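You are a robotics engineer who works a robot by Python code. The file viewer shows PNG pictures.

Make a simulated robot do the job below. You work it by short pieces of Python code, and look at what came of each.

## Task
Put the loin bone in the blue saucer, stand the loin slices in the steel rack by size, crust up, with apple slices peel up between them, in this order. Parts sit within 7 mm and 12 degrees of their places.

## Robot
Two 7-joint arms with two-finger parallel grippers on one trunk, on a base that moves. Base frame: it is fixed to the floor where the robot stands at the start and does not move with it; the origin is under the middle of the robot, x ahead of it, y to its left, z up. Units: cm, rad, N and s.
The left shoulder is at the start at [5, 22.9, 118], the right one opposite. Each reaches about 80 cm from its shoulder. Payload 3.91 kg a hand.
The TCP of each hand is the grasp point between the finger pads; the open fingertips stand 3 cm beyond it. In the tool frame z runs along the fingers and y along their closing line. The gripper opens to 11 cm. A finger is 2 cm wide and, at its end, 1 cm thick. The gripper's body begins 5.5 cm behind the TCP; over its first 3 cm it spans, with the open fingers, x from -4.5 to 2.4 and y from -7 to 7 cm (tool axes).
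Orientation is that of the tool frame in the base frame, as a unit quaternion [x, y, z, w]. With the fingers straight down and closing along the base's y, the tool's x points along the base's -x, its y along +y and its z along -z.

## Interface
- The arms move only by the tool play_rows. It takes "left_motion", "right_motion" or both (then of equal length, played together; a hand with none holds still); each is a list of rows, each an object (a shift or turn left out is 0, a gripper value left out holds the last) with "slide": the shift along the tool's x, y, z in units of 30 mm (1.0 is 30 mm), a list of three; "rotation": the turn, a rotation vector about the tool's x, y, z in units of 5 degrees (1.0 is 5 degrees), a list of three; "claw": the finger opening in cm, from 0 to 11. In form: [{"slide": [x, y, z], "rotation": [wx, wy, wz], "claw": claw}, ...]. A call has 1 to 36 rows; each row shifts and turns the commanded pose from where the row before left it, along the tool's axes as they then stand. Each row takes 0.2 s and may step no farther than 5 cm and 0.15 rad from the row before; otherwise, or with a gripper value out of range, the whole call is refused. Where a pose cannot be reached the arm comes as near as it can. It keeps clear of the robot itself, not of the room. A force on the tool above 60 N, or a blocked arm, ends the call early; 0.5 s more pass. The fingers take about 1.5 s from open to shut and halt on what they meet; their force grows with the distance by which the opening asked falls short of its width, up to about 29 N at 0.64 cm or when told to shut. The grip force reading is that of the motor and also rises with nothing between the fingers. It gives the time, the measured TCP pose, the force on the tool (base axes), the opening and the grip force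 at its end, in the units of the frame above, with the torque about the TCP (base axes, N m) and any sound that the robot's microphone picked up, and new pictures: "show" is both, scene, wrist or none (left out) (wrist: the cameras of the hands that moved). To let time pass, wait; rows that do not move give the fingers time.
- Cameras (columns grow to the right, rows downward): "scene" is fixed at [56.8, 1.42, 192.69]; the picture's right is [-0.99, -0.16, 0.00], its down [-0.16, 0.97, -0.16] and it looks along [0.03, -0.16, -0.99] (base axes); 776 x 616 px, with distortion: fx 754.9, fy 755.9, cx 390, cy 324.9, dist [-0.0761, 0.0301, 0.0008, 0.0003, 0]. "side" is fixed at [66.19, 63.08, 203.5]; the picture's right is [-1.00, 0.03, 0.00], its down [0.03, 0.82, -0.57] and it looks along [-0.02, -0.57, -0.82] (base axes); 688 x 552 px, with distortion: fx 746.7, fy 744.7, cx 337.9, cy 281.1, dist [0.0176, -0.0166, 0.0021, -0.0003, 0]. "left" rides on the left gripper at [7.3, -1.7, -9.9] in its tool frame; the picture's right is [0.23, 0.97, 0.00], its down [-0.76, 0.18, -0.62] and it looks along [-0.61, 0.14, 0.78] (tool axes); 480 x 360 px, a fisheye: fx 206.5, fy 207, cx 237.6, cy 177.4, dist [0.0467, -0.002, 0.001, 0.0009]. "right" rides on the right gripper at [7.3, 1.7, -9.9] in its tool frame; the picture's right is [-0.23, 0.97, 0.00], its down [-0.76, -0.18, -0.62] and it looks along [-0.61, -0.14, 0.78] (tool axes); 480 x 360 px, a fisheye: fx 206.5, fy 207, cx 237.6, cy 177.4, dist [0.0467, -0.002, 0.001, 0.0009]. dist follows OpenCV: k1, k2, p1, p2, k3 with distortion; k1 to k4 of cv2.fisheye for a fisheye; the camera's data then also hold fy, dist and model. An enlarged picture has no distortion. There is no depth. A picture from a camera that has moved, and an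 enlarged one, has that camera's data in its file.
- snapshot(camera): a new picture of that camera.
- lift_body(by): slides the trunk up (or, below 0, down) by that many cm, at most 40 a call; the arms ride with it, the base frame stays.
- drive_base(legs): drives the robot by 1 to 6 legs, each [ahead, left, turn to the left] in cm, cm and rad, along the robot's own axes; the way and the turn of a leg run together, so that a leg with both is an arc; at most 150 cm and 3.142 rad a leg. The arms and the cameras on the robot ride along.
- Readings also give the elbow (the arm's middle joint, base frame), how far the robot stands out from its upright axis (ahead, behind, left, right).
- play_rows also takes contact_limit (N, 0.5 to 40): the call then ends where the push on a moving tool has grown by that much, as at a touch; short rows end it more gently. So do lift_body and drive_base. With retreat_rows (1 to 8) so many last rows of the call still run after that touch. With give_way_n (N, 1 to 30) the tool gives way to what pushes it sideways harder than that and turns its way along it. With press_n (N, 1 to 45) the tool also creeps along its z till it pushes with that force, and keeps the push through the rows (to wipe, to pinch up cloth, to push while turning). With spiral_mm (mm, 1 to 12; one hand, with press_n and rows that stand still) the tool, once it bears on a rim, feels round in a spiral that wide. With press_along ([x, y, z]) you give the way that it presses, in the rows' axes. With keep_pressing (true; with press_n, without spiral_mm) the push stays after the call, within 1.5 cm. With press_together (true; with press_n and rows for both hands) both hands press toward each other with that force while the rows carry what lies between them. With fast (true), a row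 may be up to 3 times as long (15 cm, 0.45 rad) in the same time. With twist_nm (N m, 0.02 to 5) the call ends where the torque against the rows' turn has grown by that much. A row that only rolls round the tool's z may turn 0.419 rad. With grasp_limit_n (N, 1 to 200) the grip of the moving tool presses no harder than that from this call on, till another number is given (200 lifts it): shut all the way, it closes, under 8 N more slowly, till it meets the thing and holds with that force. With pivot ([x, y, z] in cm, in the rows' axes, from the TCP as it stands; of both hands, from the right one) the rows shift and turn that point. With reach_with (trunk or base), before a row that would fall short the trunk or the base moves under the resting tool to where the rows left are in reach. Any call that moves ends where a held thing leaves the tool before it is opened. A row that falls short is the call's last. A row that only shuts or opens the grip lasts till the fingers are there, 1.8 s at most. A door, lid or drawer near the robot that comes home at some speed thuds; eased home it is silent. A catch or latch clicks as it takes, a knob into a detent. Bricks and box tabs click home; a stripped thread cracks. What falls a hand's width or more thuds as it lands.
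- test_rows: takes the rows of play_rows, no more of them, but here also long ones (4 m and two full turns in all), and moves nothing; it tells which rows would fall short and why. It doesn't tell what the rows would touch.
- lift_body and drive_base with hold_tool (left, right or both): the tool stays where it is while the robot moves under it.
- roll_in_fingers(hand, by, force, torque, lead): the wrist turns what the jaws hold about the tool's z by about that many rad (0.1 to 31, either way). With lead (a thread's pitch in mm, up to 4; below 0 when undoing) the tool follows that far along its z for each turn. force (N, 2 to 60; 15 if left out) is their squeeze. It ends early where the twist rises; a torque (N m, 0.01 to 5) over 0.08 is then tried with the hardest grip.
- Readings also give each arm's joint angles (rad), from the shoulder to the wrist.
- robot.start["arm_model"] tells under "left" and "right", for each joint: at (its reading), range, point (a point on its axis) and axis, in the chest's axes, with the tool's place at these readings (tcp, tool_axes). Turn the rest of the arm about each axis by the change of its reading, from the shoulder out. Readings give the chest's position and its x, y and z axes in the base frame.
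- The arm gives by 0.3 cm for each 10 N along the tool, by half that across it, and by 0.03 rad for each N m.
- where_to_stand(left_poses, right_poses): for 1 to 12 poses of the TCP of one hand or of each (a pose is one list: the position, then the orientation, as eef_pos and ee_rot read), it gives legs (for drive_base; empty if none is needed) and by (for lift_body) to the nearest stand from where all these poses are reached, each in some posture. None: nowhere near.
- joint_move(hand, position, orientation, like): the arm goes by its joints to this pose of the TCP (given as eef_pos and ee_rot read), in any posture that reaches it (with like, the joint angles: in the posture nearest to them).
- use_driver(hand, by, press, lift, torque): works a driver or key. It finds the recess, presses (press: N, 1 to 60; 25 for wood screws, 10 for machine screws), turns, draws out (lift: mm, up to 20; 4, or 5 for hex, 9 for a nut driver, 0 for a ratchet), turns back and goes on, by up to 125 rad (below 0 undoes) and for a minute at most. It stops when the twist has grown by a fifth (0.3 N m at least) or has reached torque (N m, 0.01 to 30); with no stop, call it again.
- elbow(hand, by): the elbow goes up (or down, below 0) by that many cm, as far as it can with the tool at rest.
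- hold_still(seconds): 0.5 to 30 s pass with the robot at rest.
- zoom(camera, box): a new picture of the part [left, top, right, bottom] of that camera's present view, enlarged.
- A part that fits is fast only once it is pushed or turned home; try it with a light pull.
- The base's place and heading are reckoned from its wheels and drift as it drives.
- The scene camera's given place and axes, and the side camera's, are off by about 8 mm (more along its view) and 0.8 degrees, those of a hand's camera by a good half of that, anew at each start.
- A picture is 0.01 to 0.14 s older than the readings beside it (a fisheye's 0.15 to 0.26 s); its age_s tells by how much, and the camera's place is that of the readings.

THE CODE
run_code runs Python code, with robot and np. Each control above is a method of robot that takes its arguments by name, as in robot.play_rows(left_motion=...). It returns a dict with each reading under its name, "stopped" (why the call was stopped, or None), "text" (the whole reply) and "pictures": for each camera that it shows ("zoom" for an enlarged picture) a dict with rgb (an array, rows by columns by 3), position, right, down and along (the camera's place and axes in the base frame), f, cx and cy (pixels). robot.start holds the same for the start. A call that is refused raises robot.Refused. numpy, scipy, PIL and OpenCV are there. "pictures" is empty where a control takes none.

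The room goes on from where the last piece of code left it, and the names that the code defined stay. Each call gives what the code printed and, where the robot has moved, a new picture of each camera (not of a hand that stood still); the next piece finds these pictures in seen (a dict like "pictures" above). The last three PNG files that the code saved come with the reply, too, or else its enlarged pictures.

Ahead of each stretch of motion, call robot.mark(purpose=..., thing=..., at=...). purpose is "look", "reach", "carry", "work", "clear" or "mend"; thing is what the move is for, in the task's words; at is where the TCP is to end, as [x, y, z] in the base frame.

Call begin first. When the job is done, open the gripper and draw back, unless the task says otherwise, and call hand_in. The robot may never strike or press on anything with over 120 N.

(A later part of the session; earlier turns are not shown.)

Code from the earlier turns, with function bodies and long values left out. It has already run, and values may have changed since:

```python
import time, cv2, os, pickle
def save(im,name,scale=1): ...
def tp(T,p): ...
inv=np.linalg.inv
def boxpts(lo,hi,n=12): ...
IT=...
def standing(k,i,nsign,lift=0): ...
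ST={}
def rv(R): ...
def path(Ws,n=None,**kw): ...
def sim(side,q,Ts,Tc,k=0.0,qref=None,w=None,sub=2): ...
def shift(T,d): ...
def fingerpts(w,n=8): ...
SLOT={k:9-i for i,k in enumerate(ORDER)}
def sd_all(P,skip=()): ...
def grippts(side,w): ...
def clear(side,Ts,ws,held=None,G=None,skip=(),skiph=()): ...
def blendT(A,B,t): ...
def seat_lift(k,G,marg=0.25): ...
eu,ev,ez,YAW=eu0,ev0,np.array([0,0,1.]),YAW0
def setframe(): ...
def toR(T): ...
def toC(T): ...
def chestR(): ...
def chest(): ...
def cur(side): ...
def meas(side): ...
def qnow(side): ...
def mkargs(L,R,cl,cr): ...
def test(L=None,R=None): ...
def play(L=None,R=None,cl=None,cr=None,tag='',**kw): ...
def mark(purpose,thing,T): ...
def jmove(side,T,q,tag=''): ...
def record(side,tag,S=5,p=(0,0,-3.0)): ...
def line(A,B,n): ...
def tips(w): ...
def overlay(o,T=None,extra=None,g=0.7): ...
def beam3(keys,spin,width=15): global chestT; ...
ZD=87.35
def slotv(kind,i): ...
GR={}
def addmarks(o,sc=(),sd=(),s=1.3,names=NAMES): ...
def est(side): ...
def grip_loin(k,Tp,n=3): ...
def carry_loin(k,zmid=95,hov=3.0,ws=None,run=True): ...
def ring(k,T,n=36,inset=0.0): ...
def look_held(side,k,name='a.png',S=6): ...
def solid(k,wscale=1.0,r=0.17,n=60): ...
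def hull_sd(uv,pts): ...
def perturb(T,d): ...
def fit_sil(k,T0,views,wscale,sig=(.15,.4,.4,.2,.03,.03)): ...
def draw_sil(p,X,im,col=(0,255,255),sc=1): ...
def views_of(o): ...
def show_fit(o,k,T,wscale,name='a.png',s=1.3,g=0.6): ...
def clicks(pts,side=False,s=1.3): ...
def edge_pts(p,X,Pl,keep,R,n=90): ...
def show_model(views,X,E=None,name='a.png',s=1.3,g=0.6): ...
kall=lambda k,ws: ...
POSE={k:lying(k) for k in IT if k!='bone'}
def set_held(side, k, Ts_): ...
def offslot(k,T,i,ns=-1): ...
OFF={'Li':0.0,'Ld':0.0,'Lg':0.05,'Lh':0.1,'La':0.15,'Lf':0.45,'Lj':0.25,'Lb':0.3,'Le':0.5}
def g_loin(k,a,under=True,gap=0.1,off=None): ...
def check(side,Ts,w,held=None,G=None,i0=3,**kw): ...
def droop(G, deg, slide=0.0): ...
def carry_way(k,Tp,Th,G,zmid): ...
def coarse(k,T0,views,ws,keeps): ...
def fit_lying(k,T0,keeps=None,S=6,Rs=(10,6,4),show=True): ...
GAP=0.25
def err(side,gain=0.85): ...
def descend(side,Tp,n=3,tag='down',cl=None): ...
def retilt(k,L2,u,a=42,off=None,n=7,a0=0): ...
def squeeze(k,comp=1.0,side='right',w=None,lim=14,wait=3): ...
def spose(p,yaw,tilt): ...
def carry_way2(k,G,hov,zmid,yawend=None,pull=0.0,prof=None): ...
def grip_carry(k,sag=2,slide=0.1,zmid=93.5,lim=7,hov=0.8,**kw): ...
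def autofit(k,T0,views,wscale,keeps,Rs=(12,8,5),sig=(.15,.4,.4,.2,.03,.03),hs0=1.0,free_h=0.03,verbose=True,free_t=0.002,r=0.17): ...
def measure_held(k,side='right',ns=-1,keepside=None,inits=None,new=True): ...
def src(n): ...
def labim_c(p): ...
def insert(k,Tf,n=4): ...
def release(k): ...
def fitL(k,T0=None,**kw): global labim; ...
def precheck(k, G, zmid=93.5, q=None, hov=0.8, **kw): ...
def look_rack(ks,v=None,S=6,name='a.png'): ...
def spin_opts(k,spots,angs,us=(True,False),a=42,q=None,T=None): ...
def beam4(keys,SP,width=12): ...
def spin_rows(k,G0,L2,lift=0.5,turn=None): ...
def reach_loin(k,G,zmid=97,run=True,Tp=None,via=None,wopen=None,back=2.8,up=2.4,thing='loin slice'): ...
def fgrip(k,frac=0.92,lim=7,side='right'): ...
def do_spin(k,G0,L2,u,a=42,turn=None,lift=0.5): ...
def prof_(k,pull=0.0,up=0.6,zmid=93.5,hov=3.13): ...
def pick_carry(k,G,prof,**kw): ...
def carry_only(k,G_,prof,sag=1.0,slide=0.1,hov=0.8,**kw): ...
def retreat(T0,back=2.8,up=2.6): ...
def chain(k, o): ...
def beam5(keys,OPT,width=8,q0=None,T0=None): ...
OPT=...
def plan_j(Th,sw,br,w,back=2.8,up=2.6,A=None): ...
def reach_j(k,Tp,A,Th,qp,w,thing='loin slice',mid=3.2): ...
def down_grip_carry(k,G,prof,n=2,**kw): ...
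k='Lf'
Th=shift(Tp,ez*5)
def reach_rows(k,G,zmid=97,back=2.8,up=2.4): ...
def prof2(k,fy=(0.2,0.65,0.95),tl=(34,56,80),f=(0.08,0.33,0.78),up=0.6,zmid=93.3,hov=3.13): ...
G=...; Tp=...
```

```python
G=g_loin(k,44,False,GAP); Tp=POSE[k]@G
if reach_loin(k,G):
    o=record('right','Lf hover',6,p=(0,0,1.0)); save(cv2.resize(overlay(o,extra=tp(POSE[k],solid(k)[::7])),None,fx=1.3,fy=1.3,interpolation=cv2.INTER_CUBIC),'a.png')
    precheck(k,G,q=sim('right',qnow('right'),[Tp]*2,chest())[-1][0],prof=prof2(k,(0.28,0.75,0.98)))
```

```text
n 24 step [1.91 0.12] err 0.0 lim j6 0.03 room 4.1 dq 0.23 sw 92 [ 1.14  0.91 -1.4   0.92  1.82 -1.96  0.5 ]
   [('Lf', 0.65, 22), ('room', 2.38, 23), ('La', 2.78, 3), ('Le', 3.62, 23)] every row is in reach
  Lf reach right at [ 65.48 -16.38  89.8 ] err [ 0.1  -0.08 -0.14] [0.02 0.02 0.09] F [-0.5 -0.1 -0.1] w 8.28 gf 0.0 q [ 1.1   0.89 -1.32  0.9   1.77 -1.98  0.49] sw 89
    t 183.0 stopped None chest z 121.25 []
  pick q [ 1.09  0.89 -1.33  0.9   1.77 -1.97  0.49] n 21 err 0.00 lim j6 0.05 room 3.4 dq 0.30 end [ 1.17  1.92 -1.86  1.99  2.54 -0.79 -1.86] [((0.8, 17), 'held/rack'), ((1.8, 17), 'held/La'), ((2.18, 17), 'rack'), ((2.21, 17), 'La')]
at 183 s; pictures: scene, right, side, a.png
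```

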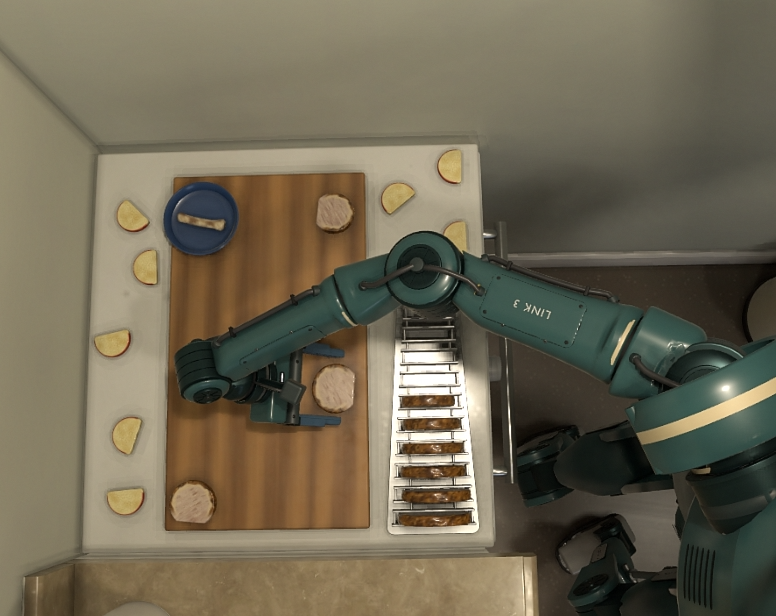

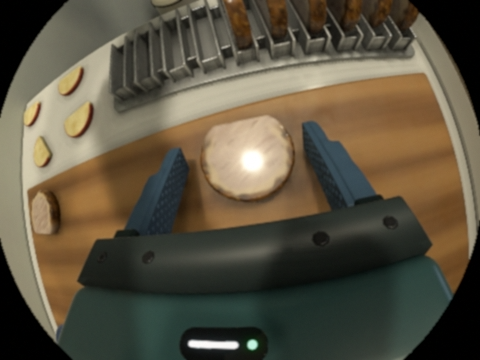

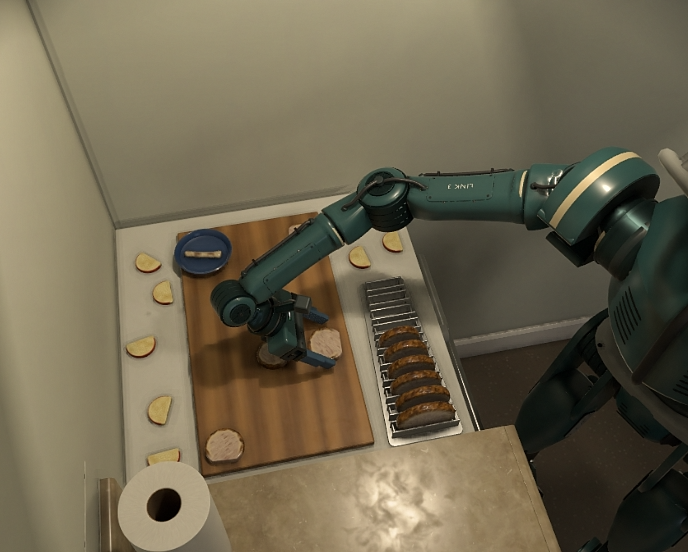

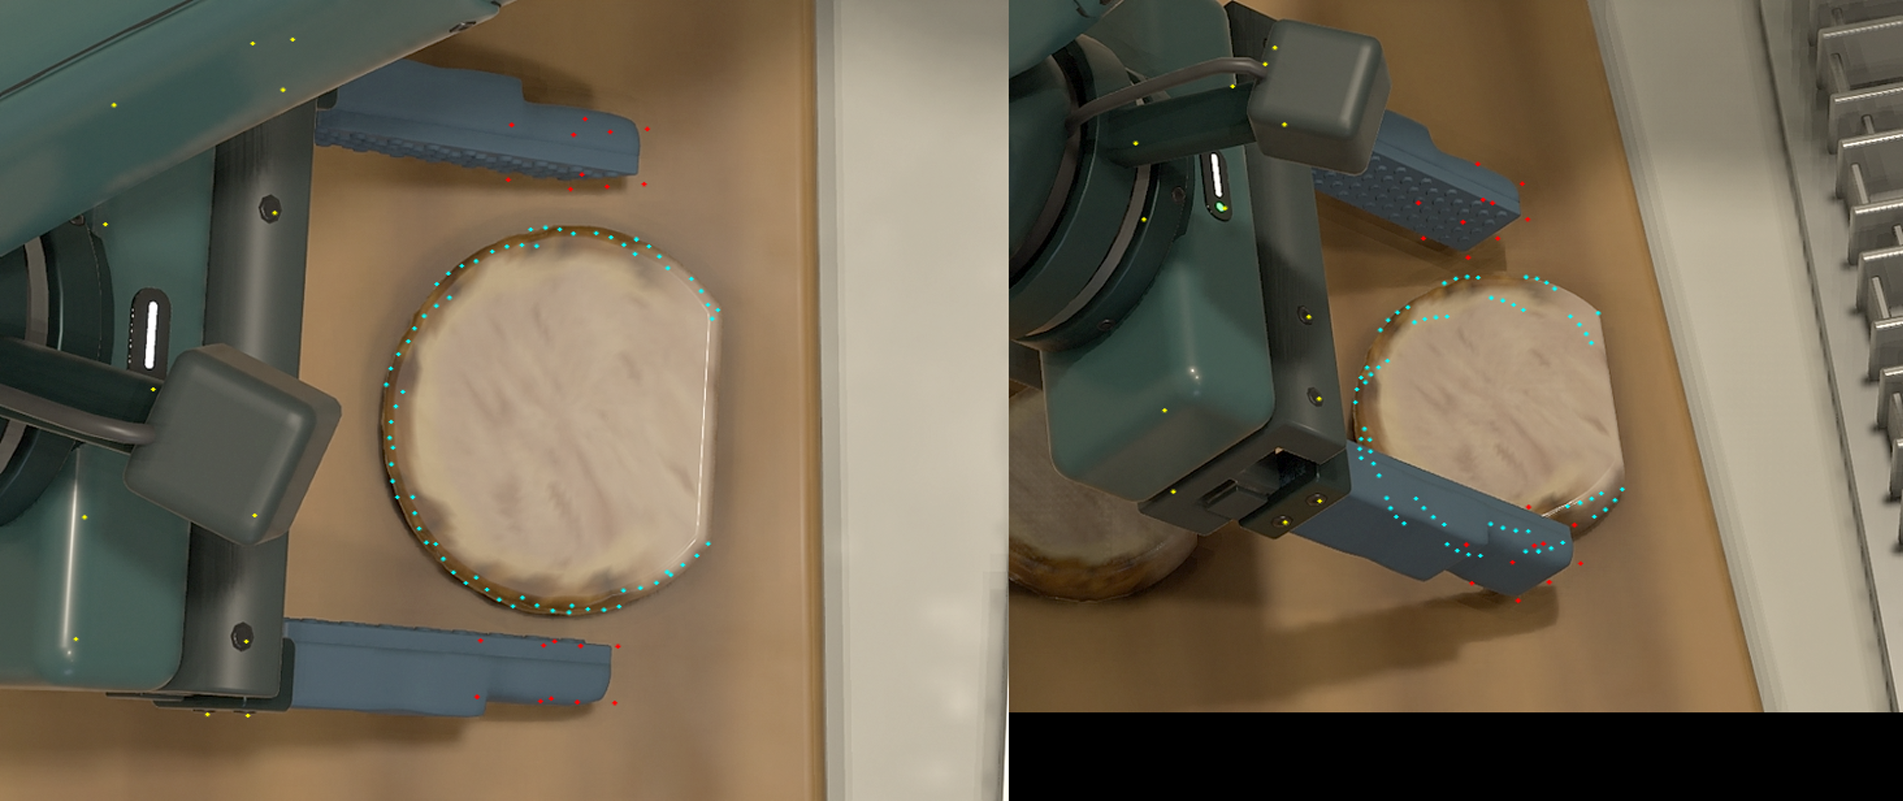

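```python
G=g_loin(k,44,False,GAP,off=0.03)
Tf=down_grip_carry(k,G,prof2(k,(0.28,0.75,0.98)),sag=0.5,slide=0.0)
```

```text
down right at [ 65.27 -16.33  89.09] err [ 0.06 -0.1  -0.16] [ 0.02 -0.03  0.1 ] F [-0.2  0.   0. ] w 8.28 gf 0.0 q [ 1.09  0.89 -1.32  0.89  1.76 -1.97  0.48] sw 90
    t 183.9 stopped None chest z 121.25 []
   lowest 86.23
  grip right at [ 65.28 -16.35  89.08] err [ 0.06 -0.12 -0.17] [-0.03 -0.05  0.11] F [0.2 0.4 0. ] w 6.7 gf 2.3 q [ 1.09  0.89 -1.32  0.89  1.76 -1.97  0.48] sw 90
    t 185.4 stopped None chest z 121.25 []
  settle right at [ 65.28 -16.35  89.08] err [ 0.07 -0.11 -0.17] [-0.03 -0.05  0.11] F [-0.3 -0.4 -0.2] w 6.05 gf 4.5 q [ 1.09  0.89 -1.32  0.89  1.76 -1.97  0.48] sw 90
    t 186.7 stopped None chest z 121.25 []
  n 23 step [2.1  0.14] err 0.0 lim j6 0.03 room 3.4 dq 0.29 sw 121 [ 1.15  1.91 -1.84  2.    2.51 -0.78 -1.83]
   [('held/rack', 0.8, 22), ('held/La', 1.8, 22), ('held/room', 1.98, 3), ('rack', 1.98, 22)] every row is in reach
  Lf carry right at [ 50.58 -19.77  91.92] err [ 0.07 -0.04 -0.21] [ 0.29 -0.05 -0.2 ] F [-0.7  1.6 -0.2] w 5.89 gf 4.6 q [ 1.14  1.91 -1.84  1.99  2.53 -0.78 -1.84] sw 121
    t 191.8 stopped None chest z 121.15 []
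  inliers 122 of 130 hs 1.010
  centre off [ 0.13 -0.23  2.72] tilt [ 0.4 -1.3  0.5] bottom off u,v [ 0.19 -0.21] above dividers 0.39
at 192 s; pictures: scene, right, side, a.png
```

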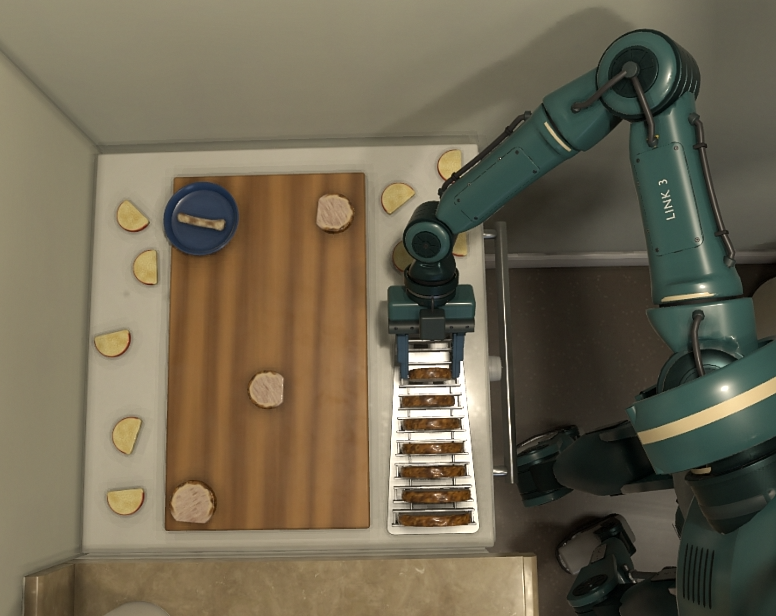

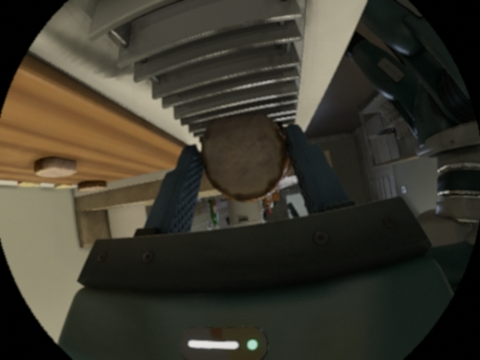

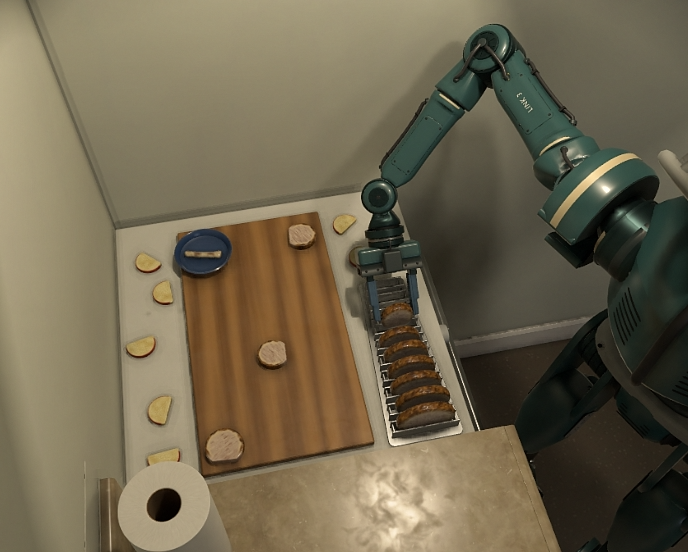

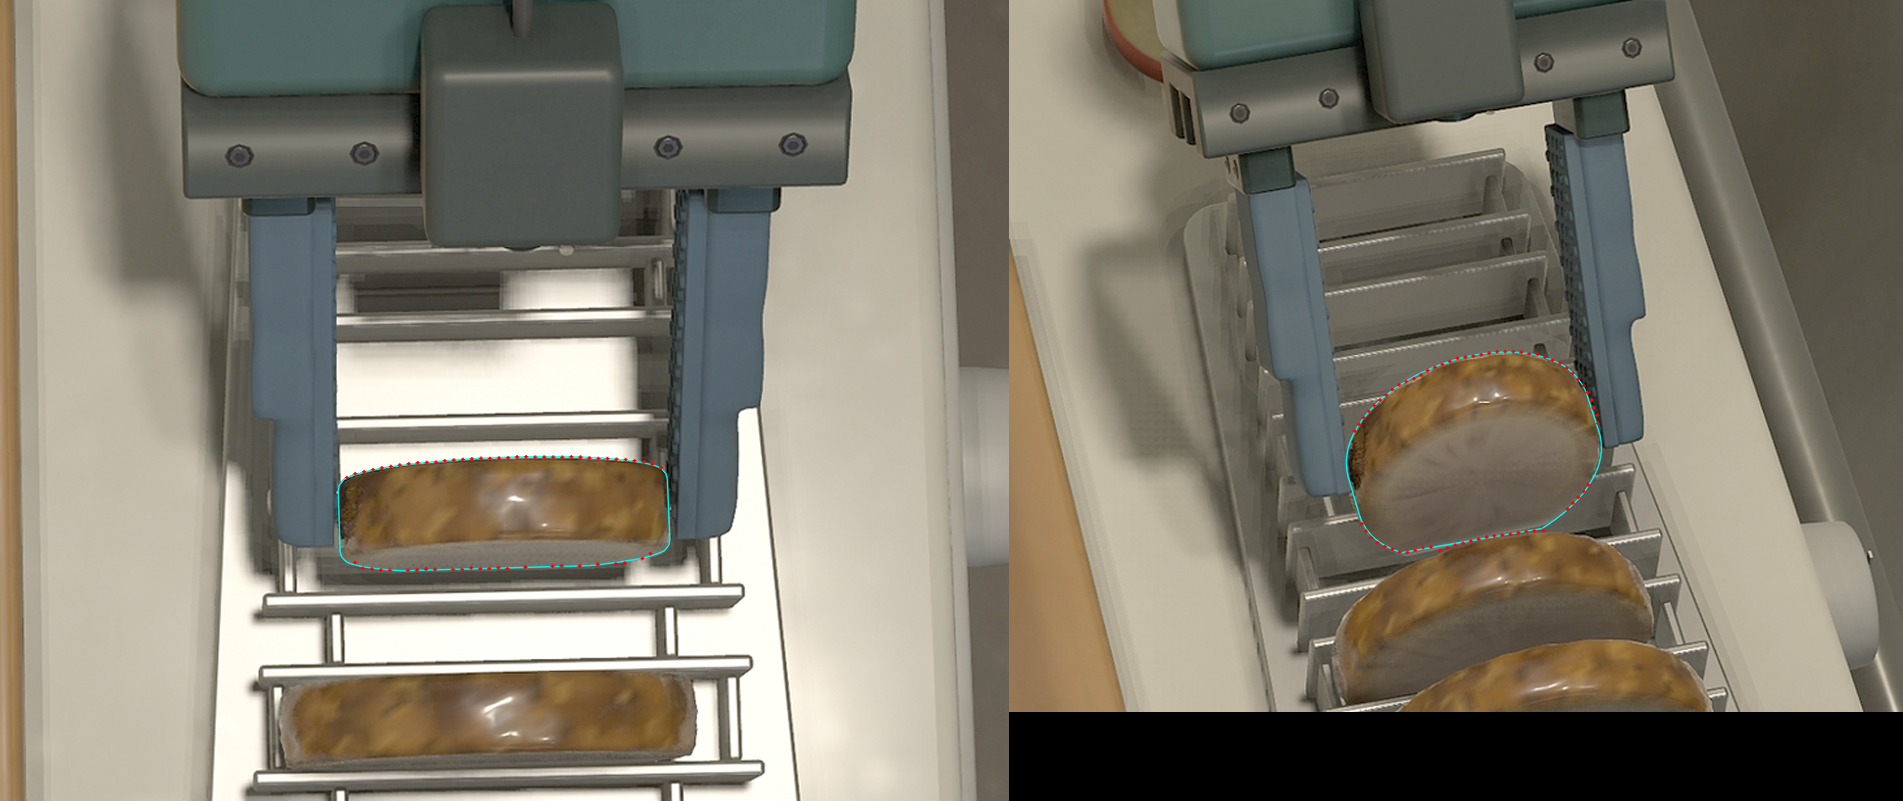

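```python
def insert(k,Tf,n=4):
    set_held('right',k,Tf); sl=max(0.2,seat_lift(k,GR[k])); Te=standing(k,SLOT[k],-1,sl)@GR[k]
    c=sd_all(tp(Te,grippts('right',ST['right_width'])))['rack']; print('  seat lift %.2f rack clearance %.2f'%(sl,c))
    if c<0.2: return None
    h=tp(Tf,[[-IT[k]['d'],0,0]])[0][2]-ZD; Tm=standing(k,SLOT[k],-1,2.33+max(0.3,h-0.35))@GR[k]
    mark('carry','loin slice',Te)
    return play(R=[Tm]+line(Tm,Te,n-1),contact_limit=3.5,tag=k+' insert')
r=insert(k,Tf)
if r and not r['stopped']:
    release(k); look_rack(['Lf','La'],name='b.png')
    k='Lj'; OFF['Lj']=0.12
    for u0,a in((True,40),(False,44)):
        G=g_loin(k,a,u0,GAP); Tp=POSE[k]@G; print(u0); reach_loin(k,G,run=False)
    for b in beam5(['Lj'],OPT,6): print(round(b[0],1),*b[3][0])
```

```text
seat lift 1.08 rack clearance 0.26
  Lf insert right at [ 50.44 -19.46  90.46] err [ 0.04  0.03 -0.03] [0.   0.04 0.06] F [-0.4 -0.1  0. ] w 5.92 gf 4.6 q [ 1.13  1.87 -1.87  1.98  2.53 -0.74 -1.84] sw 123
    t 193.0 stopped None chest z 121.15 []
  Lf open right at [ 50.43 -19.42  90.47] err [ 0.04  0.07 -0.03] [0.03 0.05 0.11] F [0.2 0.3 0.7] w 8.28 gf 0.1 q [ 1.13  1.87 -1.87  1.98  2.53 -0.74 -1.84] sw 123
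    t 193.8 stopped None chest z 121.15 []
True
  n 17 step [3.7  0.01] err 0.0 lim j5 0.34 room 3.4 dq 0.23 sw 90 [ 1.23  0.66 -1.42  0.52  2.22 -1.14 -1.47]
   [('Lj', 0.65, 15), ('Lf', 1.97, 3), ('room', 2.38, 16), ('La', 2.89, 4)] every row is in reach
False
  n 31 step [1.96 0.13] err 38.7 lim j7 0.02 room 3.3 dq 0.72 sw 59 [ 0.7   0.95 -0.5   2.36  1.33 -1.38 -2.98]
   [('Lj', 0.65, 29), ('Lf', 1.05, 6), ('room', 2.38, 30), ('La', 2.83, 7)] right hand would fall short: row 19, 20, 21, 22, 23, 24, 25, 26, 27, 28, 29 (row 19: joint 7 at its end (1 is at the shoulder); short by 1.1 cm and 0.087 rad; another posture of the arm reaches the last pose; with reach_with the robot looks for a place from which the rows are in reach)
8.2 Lj (True, 39) sw0 90 [ 1.28  0.71 -1.45  0.63  2.18 -1.15 -1.39] reach 2.4 c 3.3 | 5.8 m 0.31 c 3.0 st 0.26 err 0.001 sw 118 [ 1.48  1.95 -2.16  1.84  2.54 -0.94  1.19]
8.3 Lj (True, 39) sw0 80 [ 1.22  0.7  -1.24  0.63  2.01 -1.19 -1.36] reach 2.5 c 3.3 | 5.8 m 0.13 c 3.5 st 0.25 err 0.001 sw 127 [ 1.12  1.88 -1.92  1.84  2.74 -0.87  1.03]
8.5 Lj (True, 39) sw0 100 [ 1.35  0.71 -1.66  0.63  2.37 -1.1  -1.42] reach 2.4 c 3.3 | 6.1 m 0.23 c 3.4 st 0.26 err 0.001 sw 102 [ 1.87  2.08 -2.34  1.84  2.28 -1.09  1.38]
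9.4 Lj (False, 45) sw0 90 [ 1.25  0.72 -1.43  0.6  -0.84  1.14 -1.49] reach 3.4 c 3.3 | 5.9 m 0.38 c 3.0 st 0.28 err 0.001 sw 109 [ 1.63  2.01 -2.18  1.91 -0.87  0.96  1.42]
9.4 Lj (False, 45) sw0 80 [ 1.18  0.71 -1.22  0.6  -1.02  1.19 -1.45] reach 3.5 c 3.3 | 5.9 m 0.32 c 3.2 st 0.28 err 0.001 sw 121 [ 1.26  1.93 -1.97  1.91 -0.66  0.84  1.27]
9.6 Lj (False, 45) sw0 70 [ 1.12  0.69 -1.01  0.6  -1.19  1.23 -1.43] reach 3.7 c 3.3 | 6.0 m 0.22 c 3.8 st 0.27 err 0.001 sw 129 [ 0.93  1.9  -1.74  1.91 -0.48  0.78  1.13]
at 194 s; pictures: scene, right, side, b.png
```

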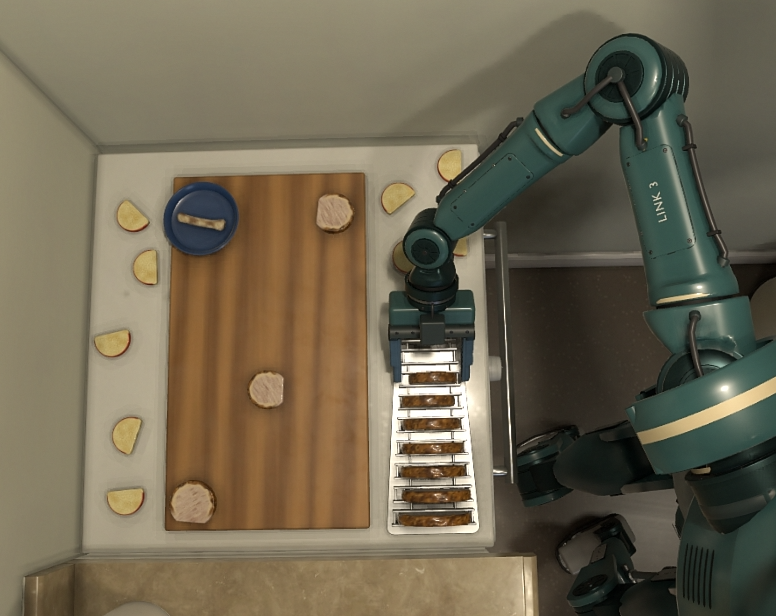

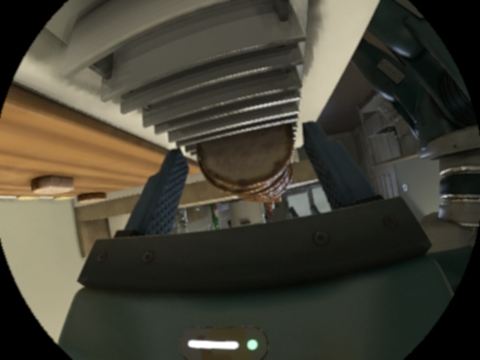

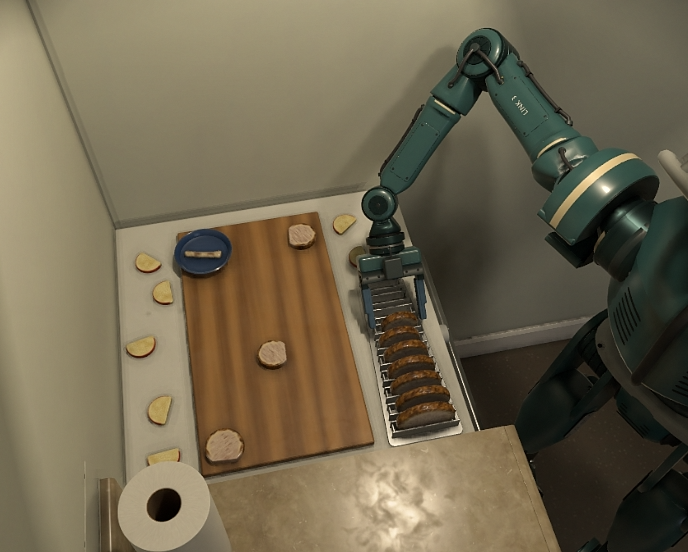

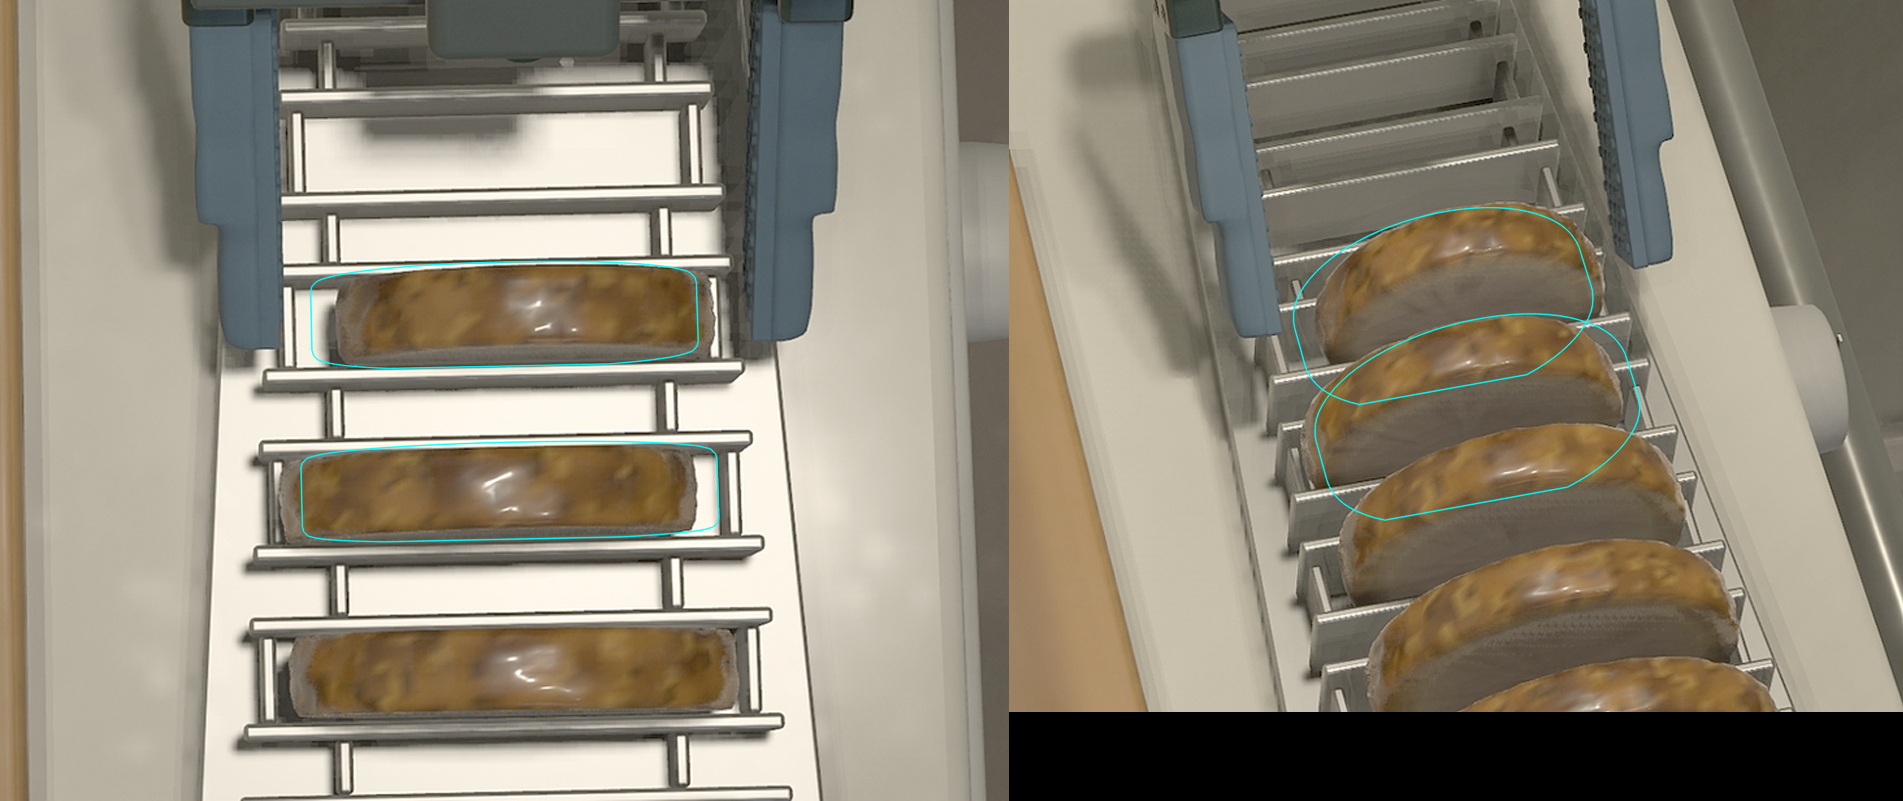

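```python
k='Lj'; G=g_loin(k,40,True,GAP); Tp=POSE[k]@G
q1=sim('right',qnow('right'),reach_rows(k,G)+[Tp],chest())[-1][0]
print(clear('right',[Tp],7.8,skip=('board',)))
for kw in (dict(fy=(0.1,0.45,0.85),f=(0.12,0.4,0.8),tl=(30,55,80)),dict(fy=(0.2,0.6,0.92),f=(0.15,0.42,0.8),tl=(30,52,78)),dict(fy=(0.05,0.35,0.78),f=(0.16,0.4,0.78),tl=(36,64,84))):
    Ts=precheck(k,G,q=q1,prof=prof2(k,**kw))
print(seat_lift(k,G))
```

```text
[((0.65, 0), 'Lj'), ((1.58, 0), 'room'), ((2.85, 0), 'Ai'), ((4.23, 0), 'Le')]
  pick q [ 1.22  0.64 -1.42  0.49  2.22 -1.15 -1.5 ] n 30 err 0.00 lim j5 0.37 room 3.0 dq 0.22 end [ 1.53  1.99 -2.13  1.86  2.49 -1.    1.25] [((0.8, 26), 'held/rack'), ((1.04, 22), 'held/Lf'), ((1.99, 26), 'rack'), ((2.12, 23), 'Lf')]
  pick q [ 1.22  0.64 -1.42  0.49  2.22 -1.15 -1.5 ] n 30 err 0.00 lim j3 0.40 room 3.0 dq 0.23 end [ 1.59  2.01 -2.16  1.86  2.46 -1.02  1.28] [((0.8, 26), 'held/rack'), ((1.04, 23), 'held/Lf'), ((1.96, 23), 'Lf'), ((1.99, 26), 'rack')]
  pick q [ 1.22  0.64 -1.42  0.49  2.22 -1.15 -1.5 ] n 31 err 0.00 lim j6 0.29 room 3.0 dq 0.19 end [ 1.45  1.97 -2.09  1.86  2.54 -0.97  1.21] [((0.66, 23), 'held/Lf'), ((0.8, 27), 'held/rack'), ((1.99, 27), 'rack'), ((2.17, 23), 'Lf')]
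1.4620888862379502
at 194 s; pictures: none, as the robot has not moved
```

```python
def prof2(k,fy=(0.2,0.65,0.95),tl=(34,56,80),f=(0.08,0.33,0.78),up=0.6,zmid=93.3,hov=3.23,sv=(0.6,1.4)):
    z=POSE[k][2,3]
    return [(0,0,8,z+1.2,0,0.8),(f[0],fy[0],tl[0],z+1.6+up+IT[k]['d']*0.62,0,1),(f[1],fy[1],tl[1],zmid-0.7,sv[0],1),(f[2],fy[2],tl[2],zmid,sv[1],1),(1,1,90,standing(k,SLOT[k],-1,hov)[2,3]+0.7,0.25,1)]
OFF['Lj']=0.15; G=g_loin(k,41,True,GAP); Tp=POSE[k]@G
pr=prof2(k,fy=(0.12,0.5,0.88),f=(0.12,0.4,0.8),tl=(30,55,80),zmid=93.6,sv=(1.5,3.5)); precheck(k,G,q=q1,prof=pr)
if reach_loin(k,G):
    o=record('right','Lj hover',6,p=(0,0,1.0)); save(cv2.resize(overlay(o,extra=tp(POSE[k],solid(k)[::7])),None,fx=1.3,fy=1.3,interpolation=cv2.INTER_CUBIC),'b.png')
```

```text
pick q [ 1.22  0.64 -1.42  0.49  2.22 -1.15 -1.5 ] n 30 err 0.00 lim j5 0.42 room 3.0 dq 0.23 end [ 1.57  2.01 -2.14  1.87  2.44 -1.    1.29] [((0.8, 26), 'held/rack'), ((1.8, 26), 'held/Lf'), ((2.04, 26), 'rack'), ((2.26, 26), 'Lf')]
  n 17 step [3.7  0.01] err 0.0 lim j5 0.34 room 3.4 dq 0.23 sw 90 [ 1.23  0.66 -1.43  0.52  2.24 -1.14 -1.49]
   [('Lj', 0.65, 15), ('Lf', 1.97, 3), ('room', 2.38, 16), ('La', 2.9, 4)] every row is in reach
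  Lj reach right at [83.94 -2.2  89.83] err [ 0.05 -0.29 -0.17] [ 0.04 -0.27  0.01] F [-0.1  0.3 -0.5] w 7.83 gf 0.0 q [ 1.23  0.65 -1.45  0.48  2.28 -1.15 -1.52] sw 91
    t 197.7 stopped None chest z 121.27 []
at 198 s; pictures: scene, right, side, b.png
```

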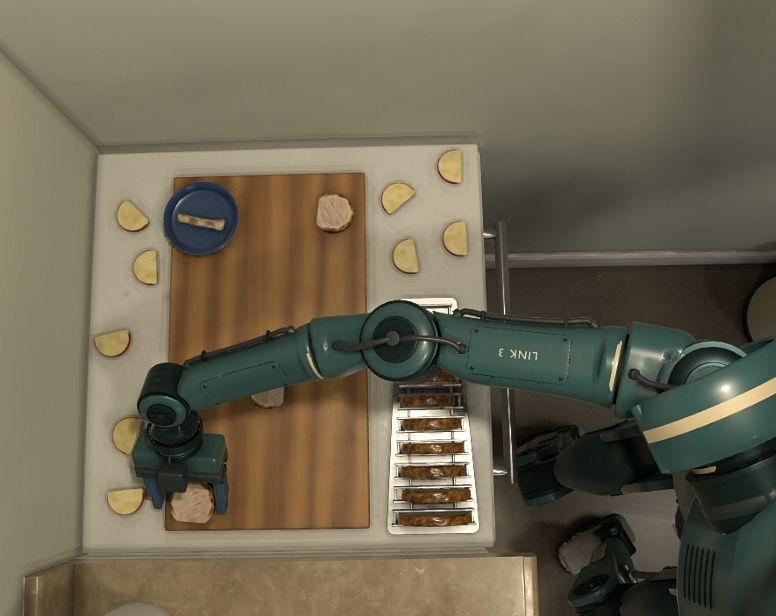

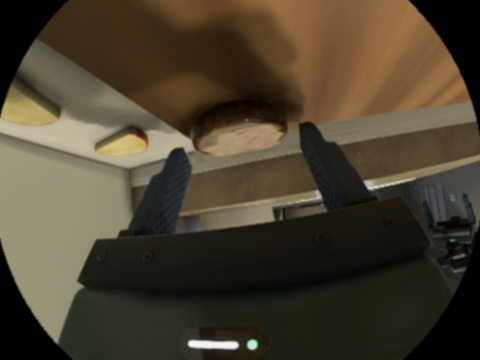

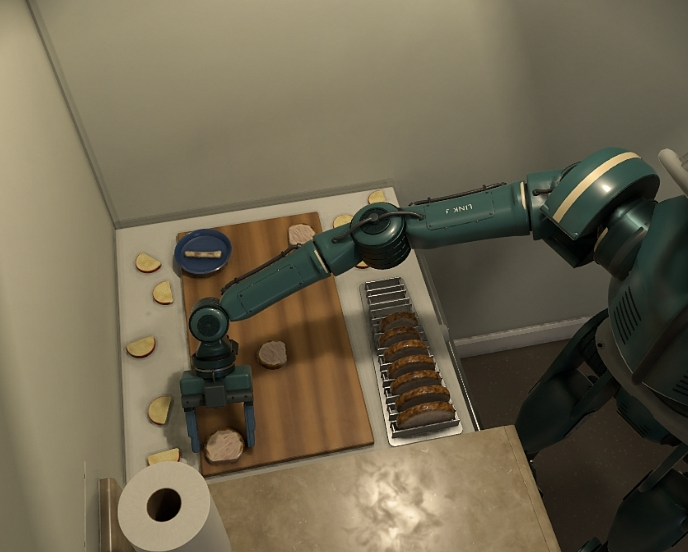

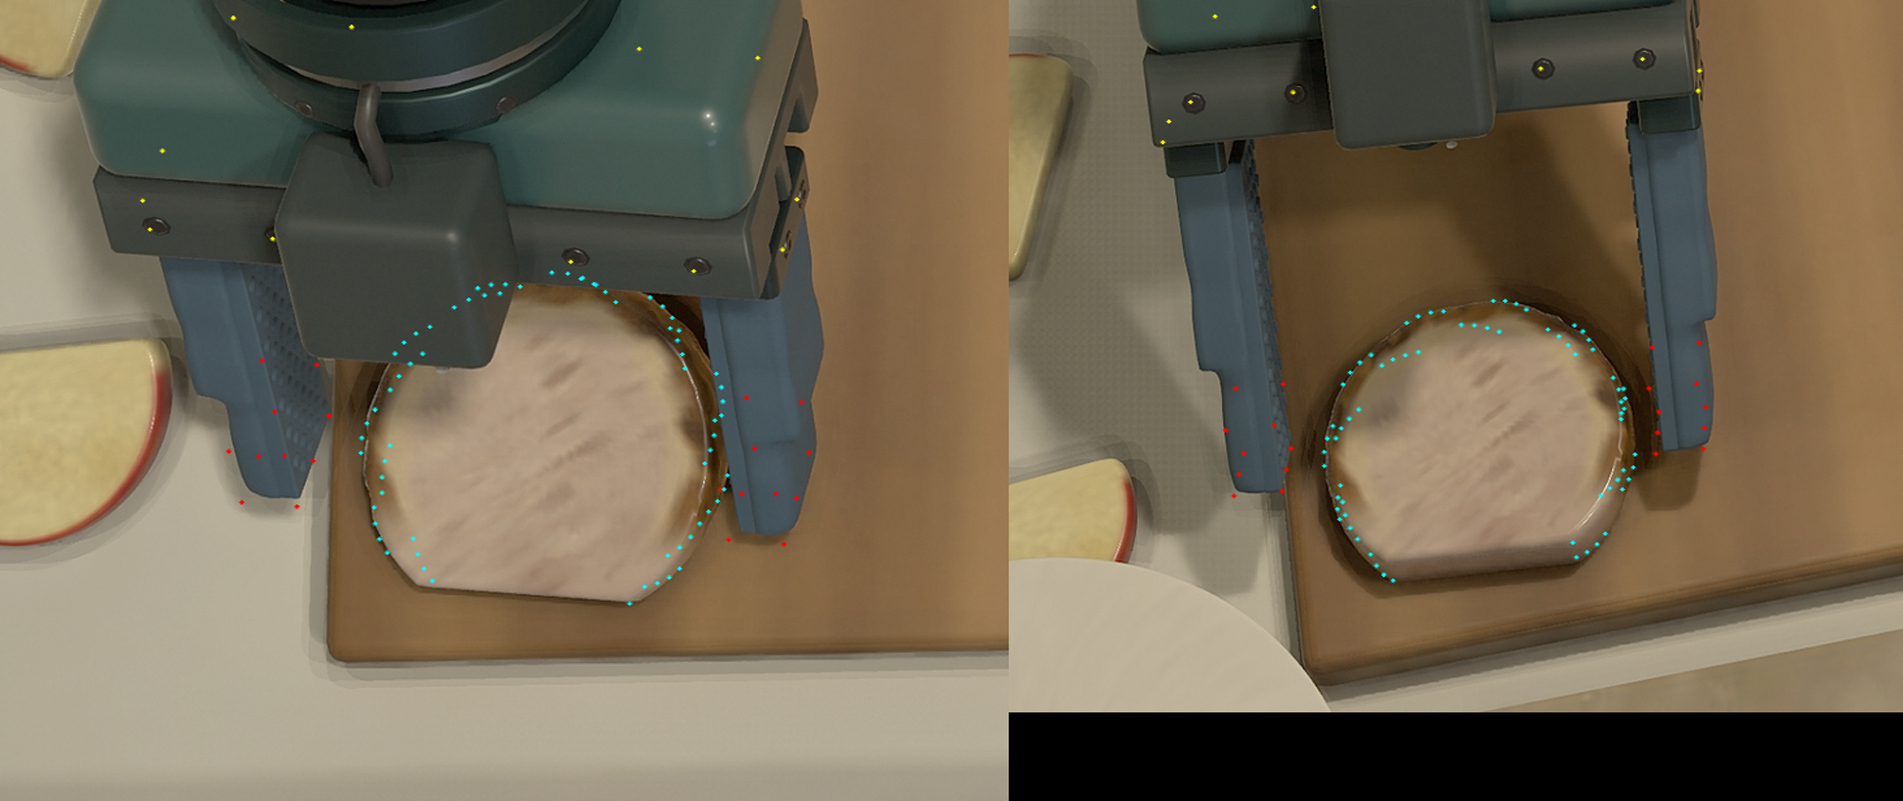

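```python
r=descend('right',Tp,2)
G_=inv(POSE[k])@est('right'); print('centre in tool',inv(G_)[:3,3].round(2),'planned',inv(G)[:3,3].round(2),'lowest',tp(meas('right'),fingerpts(7,2))[:,2].min().round(2))
def grip_carry2(k,G,prof,tol=0.17,**kw):
    G_=inv(POSE[k])@est('right'); d=G_[:3,3]-G[:3,3]; print('   grip off (crest,side,up)',d.round(2))
    if max(d[0],d[2])>tol or d[2]<-0.2: return None
    play(R=[cur('right')],cr=0,tag='grip',grasp_limit_n=7)
    play(R=[cur('right')]*6,tag='settle')
    if ST['right_width']>0.875*IT[k]['w']: play(R=[cur('right')]*3,tag='settle')
    if ST['right_finger_force']<2.5 or not 0.76<ST['right_width']/IT[k]['w']<0.89: return None
    if not carry_only(k,G_,prof,**kw): return None
    return measure_held(k)
if not r['stopped']: Tf=grip_carry2(k,G,pr,sag=0.5,slide=0.1,hov=0.9)
```

```text
down right at [83.98 -1.7  89.24] err [ 0.14 -0.04 -0.1 ] [-0.02 -0.21  0.08] F [ 0.6  0.2 -0.2] w 7.83 gf 0.1 q [ 1.22  0.61 -1.44  0.43  2.28 -1.16 -1.54] sw 91
    t 198.5 stopped None chest z 121.27 []
centre in tool [0.81 0.03 2.66] planned [ 0.59 -0.    2.76] lowest 86.3
   grip off (crest,side,up) [-0.23  0.03  0.07]
  grip right at [83.96 -1.78 89.26] err [ 0.12 -0.12 -0.08] [ 0.11 -0.21  0.12] F [-0.5  0.9 -0.3] w 6.06 gf 3.1 q [ 1.22  0.62 -1.44  0.43  2.28 -1.16 -1.55] sw 91
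    t 200.4 stopped None chest z 121.27 []
  settle right at [83.94 -1.75 89.26] err [ 0.1  -0.09 -0.09] [ 0.1  -0.09  0.11] F [0.7 0.4 0.4] w 5.52 gf 7.2 q [ 1.22  0.61 -1.44  0.43  2.28 -1.16 -1.54] sw 91
    t 201.7 stopped None chest z 121.27 []
  n 32 step [2.6  0.13] err 0.0 lim j3 0.39 room 3.0 dq 0.23 sw 108 [ 1.65  2.03 -2.17  1.88  2.36 -1.02  1.36]
   [('held/rack', 0.9, 31), ('held/Lf', 1.8, 31), ('rack', 1.93, 31), ('held/room', 1.96, 3)] every row is in reach
  Lj carry right at [ 50.42 -23.15  91.98] err [-0.1  -0.09 -0.02] [ 0.06  0.11 -0.1 ] F [-0.7  0.4 -0.9] w 5.44 gf 4.7 q [ 1.69  2.04 -2.19  1.88  2.34 -1.04  1.37] sw 107
    t 208.4 stopped None chest z 121.25 []
  inliers 121 of 125 hs 0.989
  centre off [ 0.07 -0.21  3.36] tilt [ 0.9  0.3 -0.1] bottom off u,v [ 0.06 -0.17] above dividers 1.03
at 208 s; pictures: scene, right, side, a.png
```

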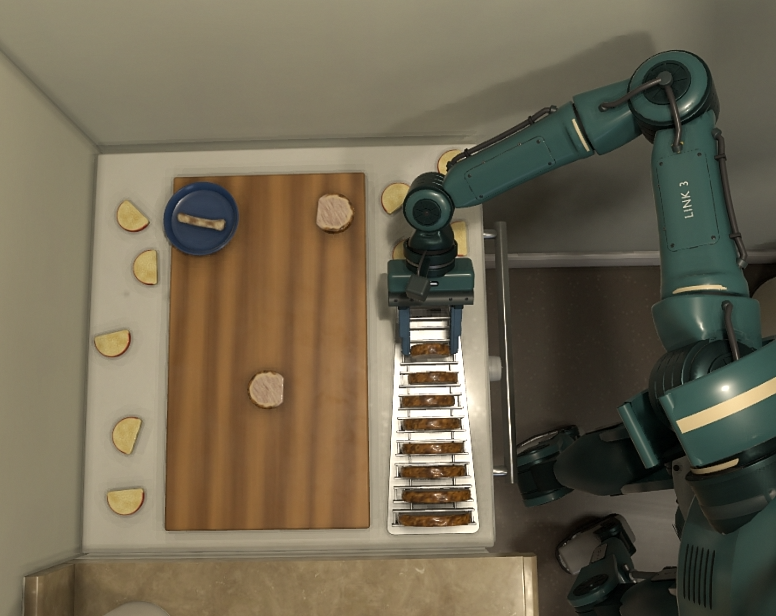

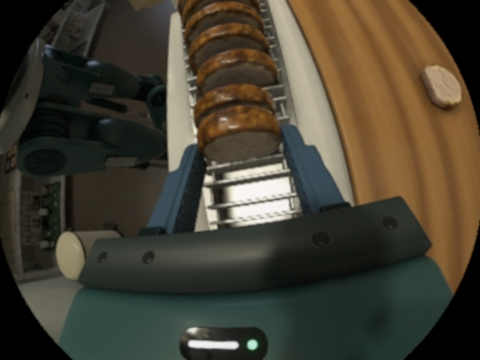

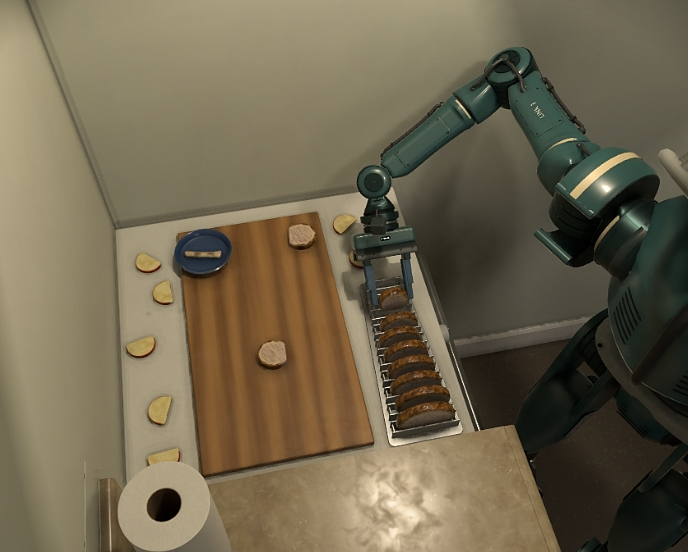

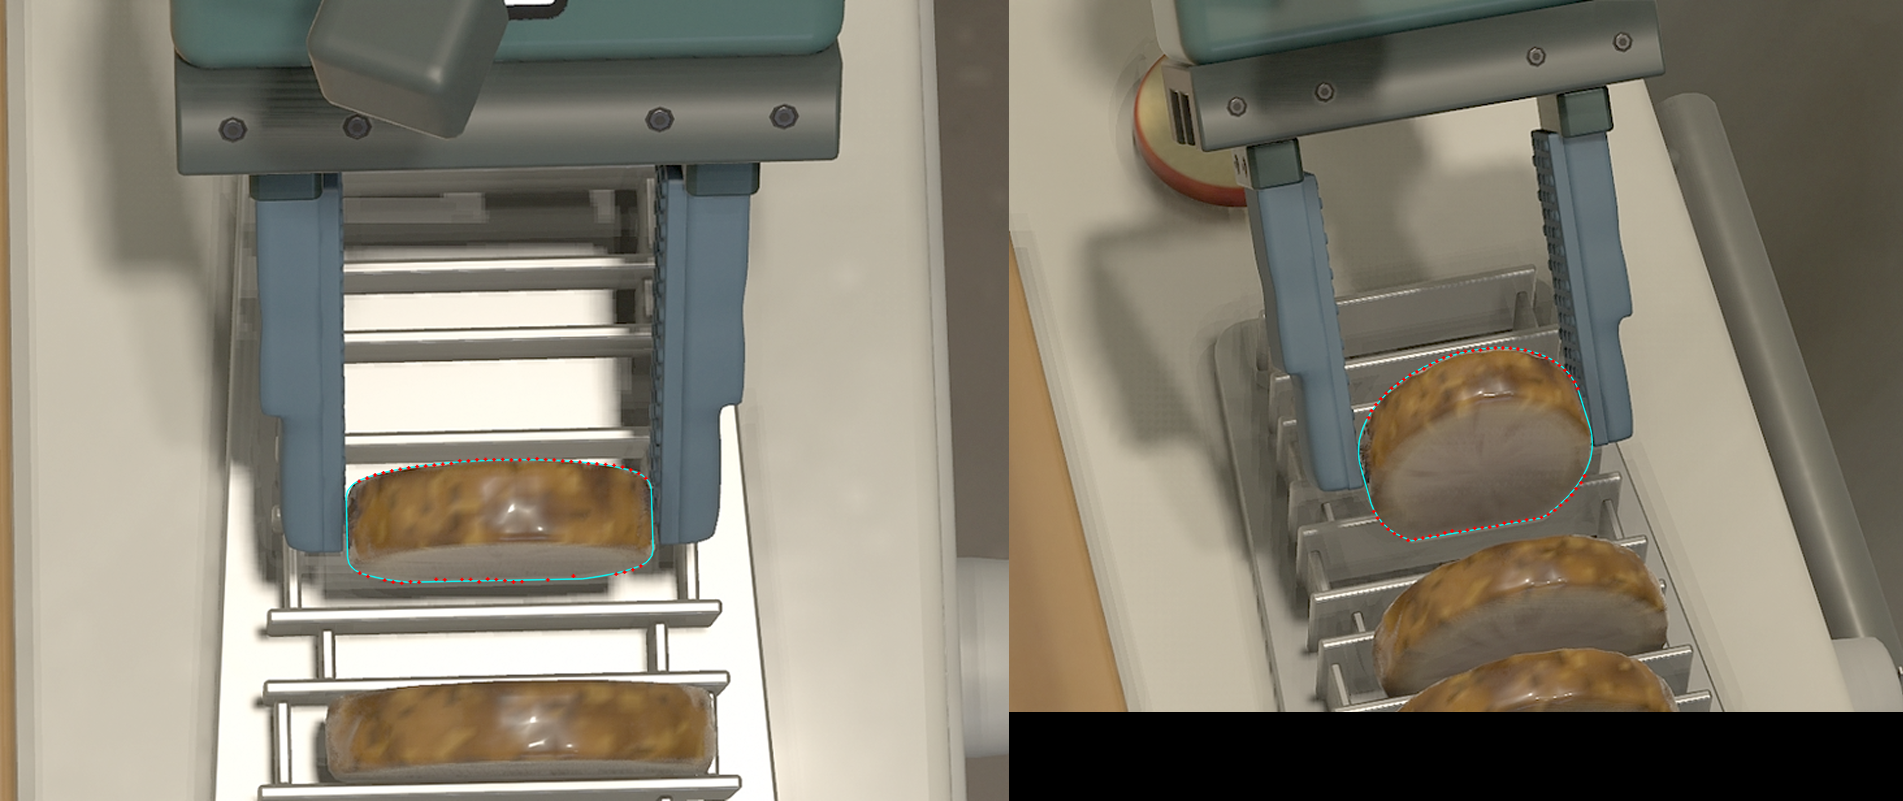

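```python
def insert(k,Tf,n=4,marg=0.12):
    set_held('right',k,Tf); sl=max(0.2,seat_lift(k,GR[k],marg)); Te=standing(k,SLOT[k],-1,sl)@GR[k]
    c=sd_all(tp(Te,grippts('right',ST['right_width'])))['rack']; print('  seat lift %.2f rack clearance %.2f'%(sl,c))
    if c<marg-0.03: return None
    h=tp(Tf,[[-IT[k]['d'],0,0]])[0][2]-ZD; Tm=standing(k,SLOT[k],-1,2.33+max(0.3,h-0.35))@GR[k]
    mark('carry','loin slice',Te)
    return play(R=[Tm]+line(Tm,Te,n-1),contact_limit=3.5,tag=k+' insert')
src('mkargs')
def release2(k):
    w0=ST['right_width']; w=IT[k]['w']; ws=list(np.round(np.linspace(w0+0.42,w+0.15,3),2))+[w+0.65]
    if np.diff(ws).min()<0.32: ws=[round(w0+0.45,2),round((w0+0.45+w+0.65)/2,2),w+0.65]
    print('  ws',ws); mark('clear','loin slice',cur('right')); r=play(R=[cur('right')]*len(ws),cr=[float(a) for a in ws],tag=k+' open'); POSE[k]=standing(k,SLOT[k],-1); return r
r=insert(k,Tf)
if r and not r['stopped']:
    release2(k); look_rack(['Lj','Lf'],name='b.png')
```

```text
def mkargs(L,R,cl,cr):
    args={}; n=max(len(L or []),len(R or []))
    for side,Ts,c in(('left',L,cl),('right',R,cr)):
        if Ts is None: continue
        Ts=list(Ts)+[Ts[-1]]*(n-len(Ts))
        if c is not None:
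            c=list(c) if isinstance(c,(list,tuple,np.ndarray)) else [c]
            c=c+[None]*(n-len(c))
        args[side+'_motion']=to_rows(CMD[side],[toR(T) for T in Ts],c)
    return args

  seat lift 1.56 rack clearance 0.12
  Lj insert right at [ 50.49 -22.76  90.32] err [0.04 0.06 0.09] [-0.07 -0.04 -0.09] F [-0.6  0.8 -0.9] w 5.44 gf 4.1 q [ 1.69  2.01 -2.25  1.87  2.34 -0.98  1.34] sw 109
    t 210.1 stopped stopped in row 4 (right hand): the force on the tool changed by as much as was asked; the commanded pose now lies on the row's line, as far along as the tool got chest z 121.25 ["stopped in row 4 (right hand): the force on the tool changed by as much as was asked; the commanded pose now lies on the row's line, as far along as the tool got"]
at 210 s; pictures: scene, right, side
```

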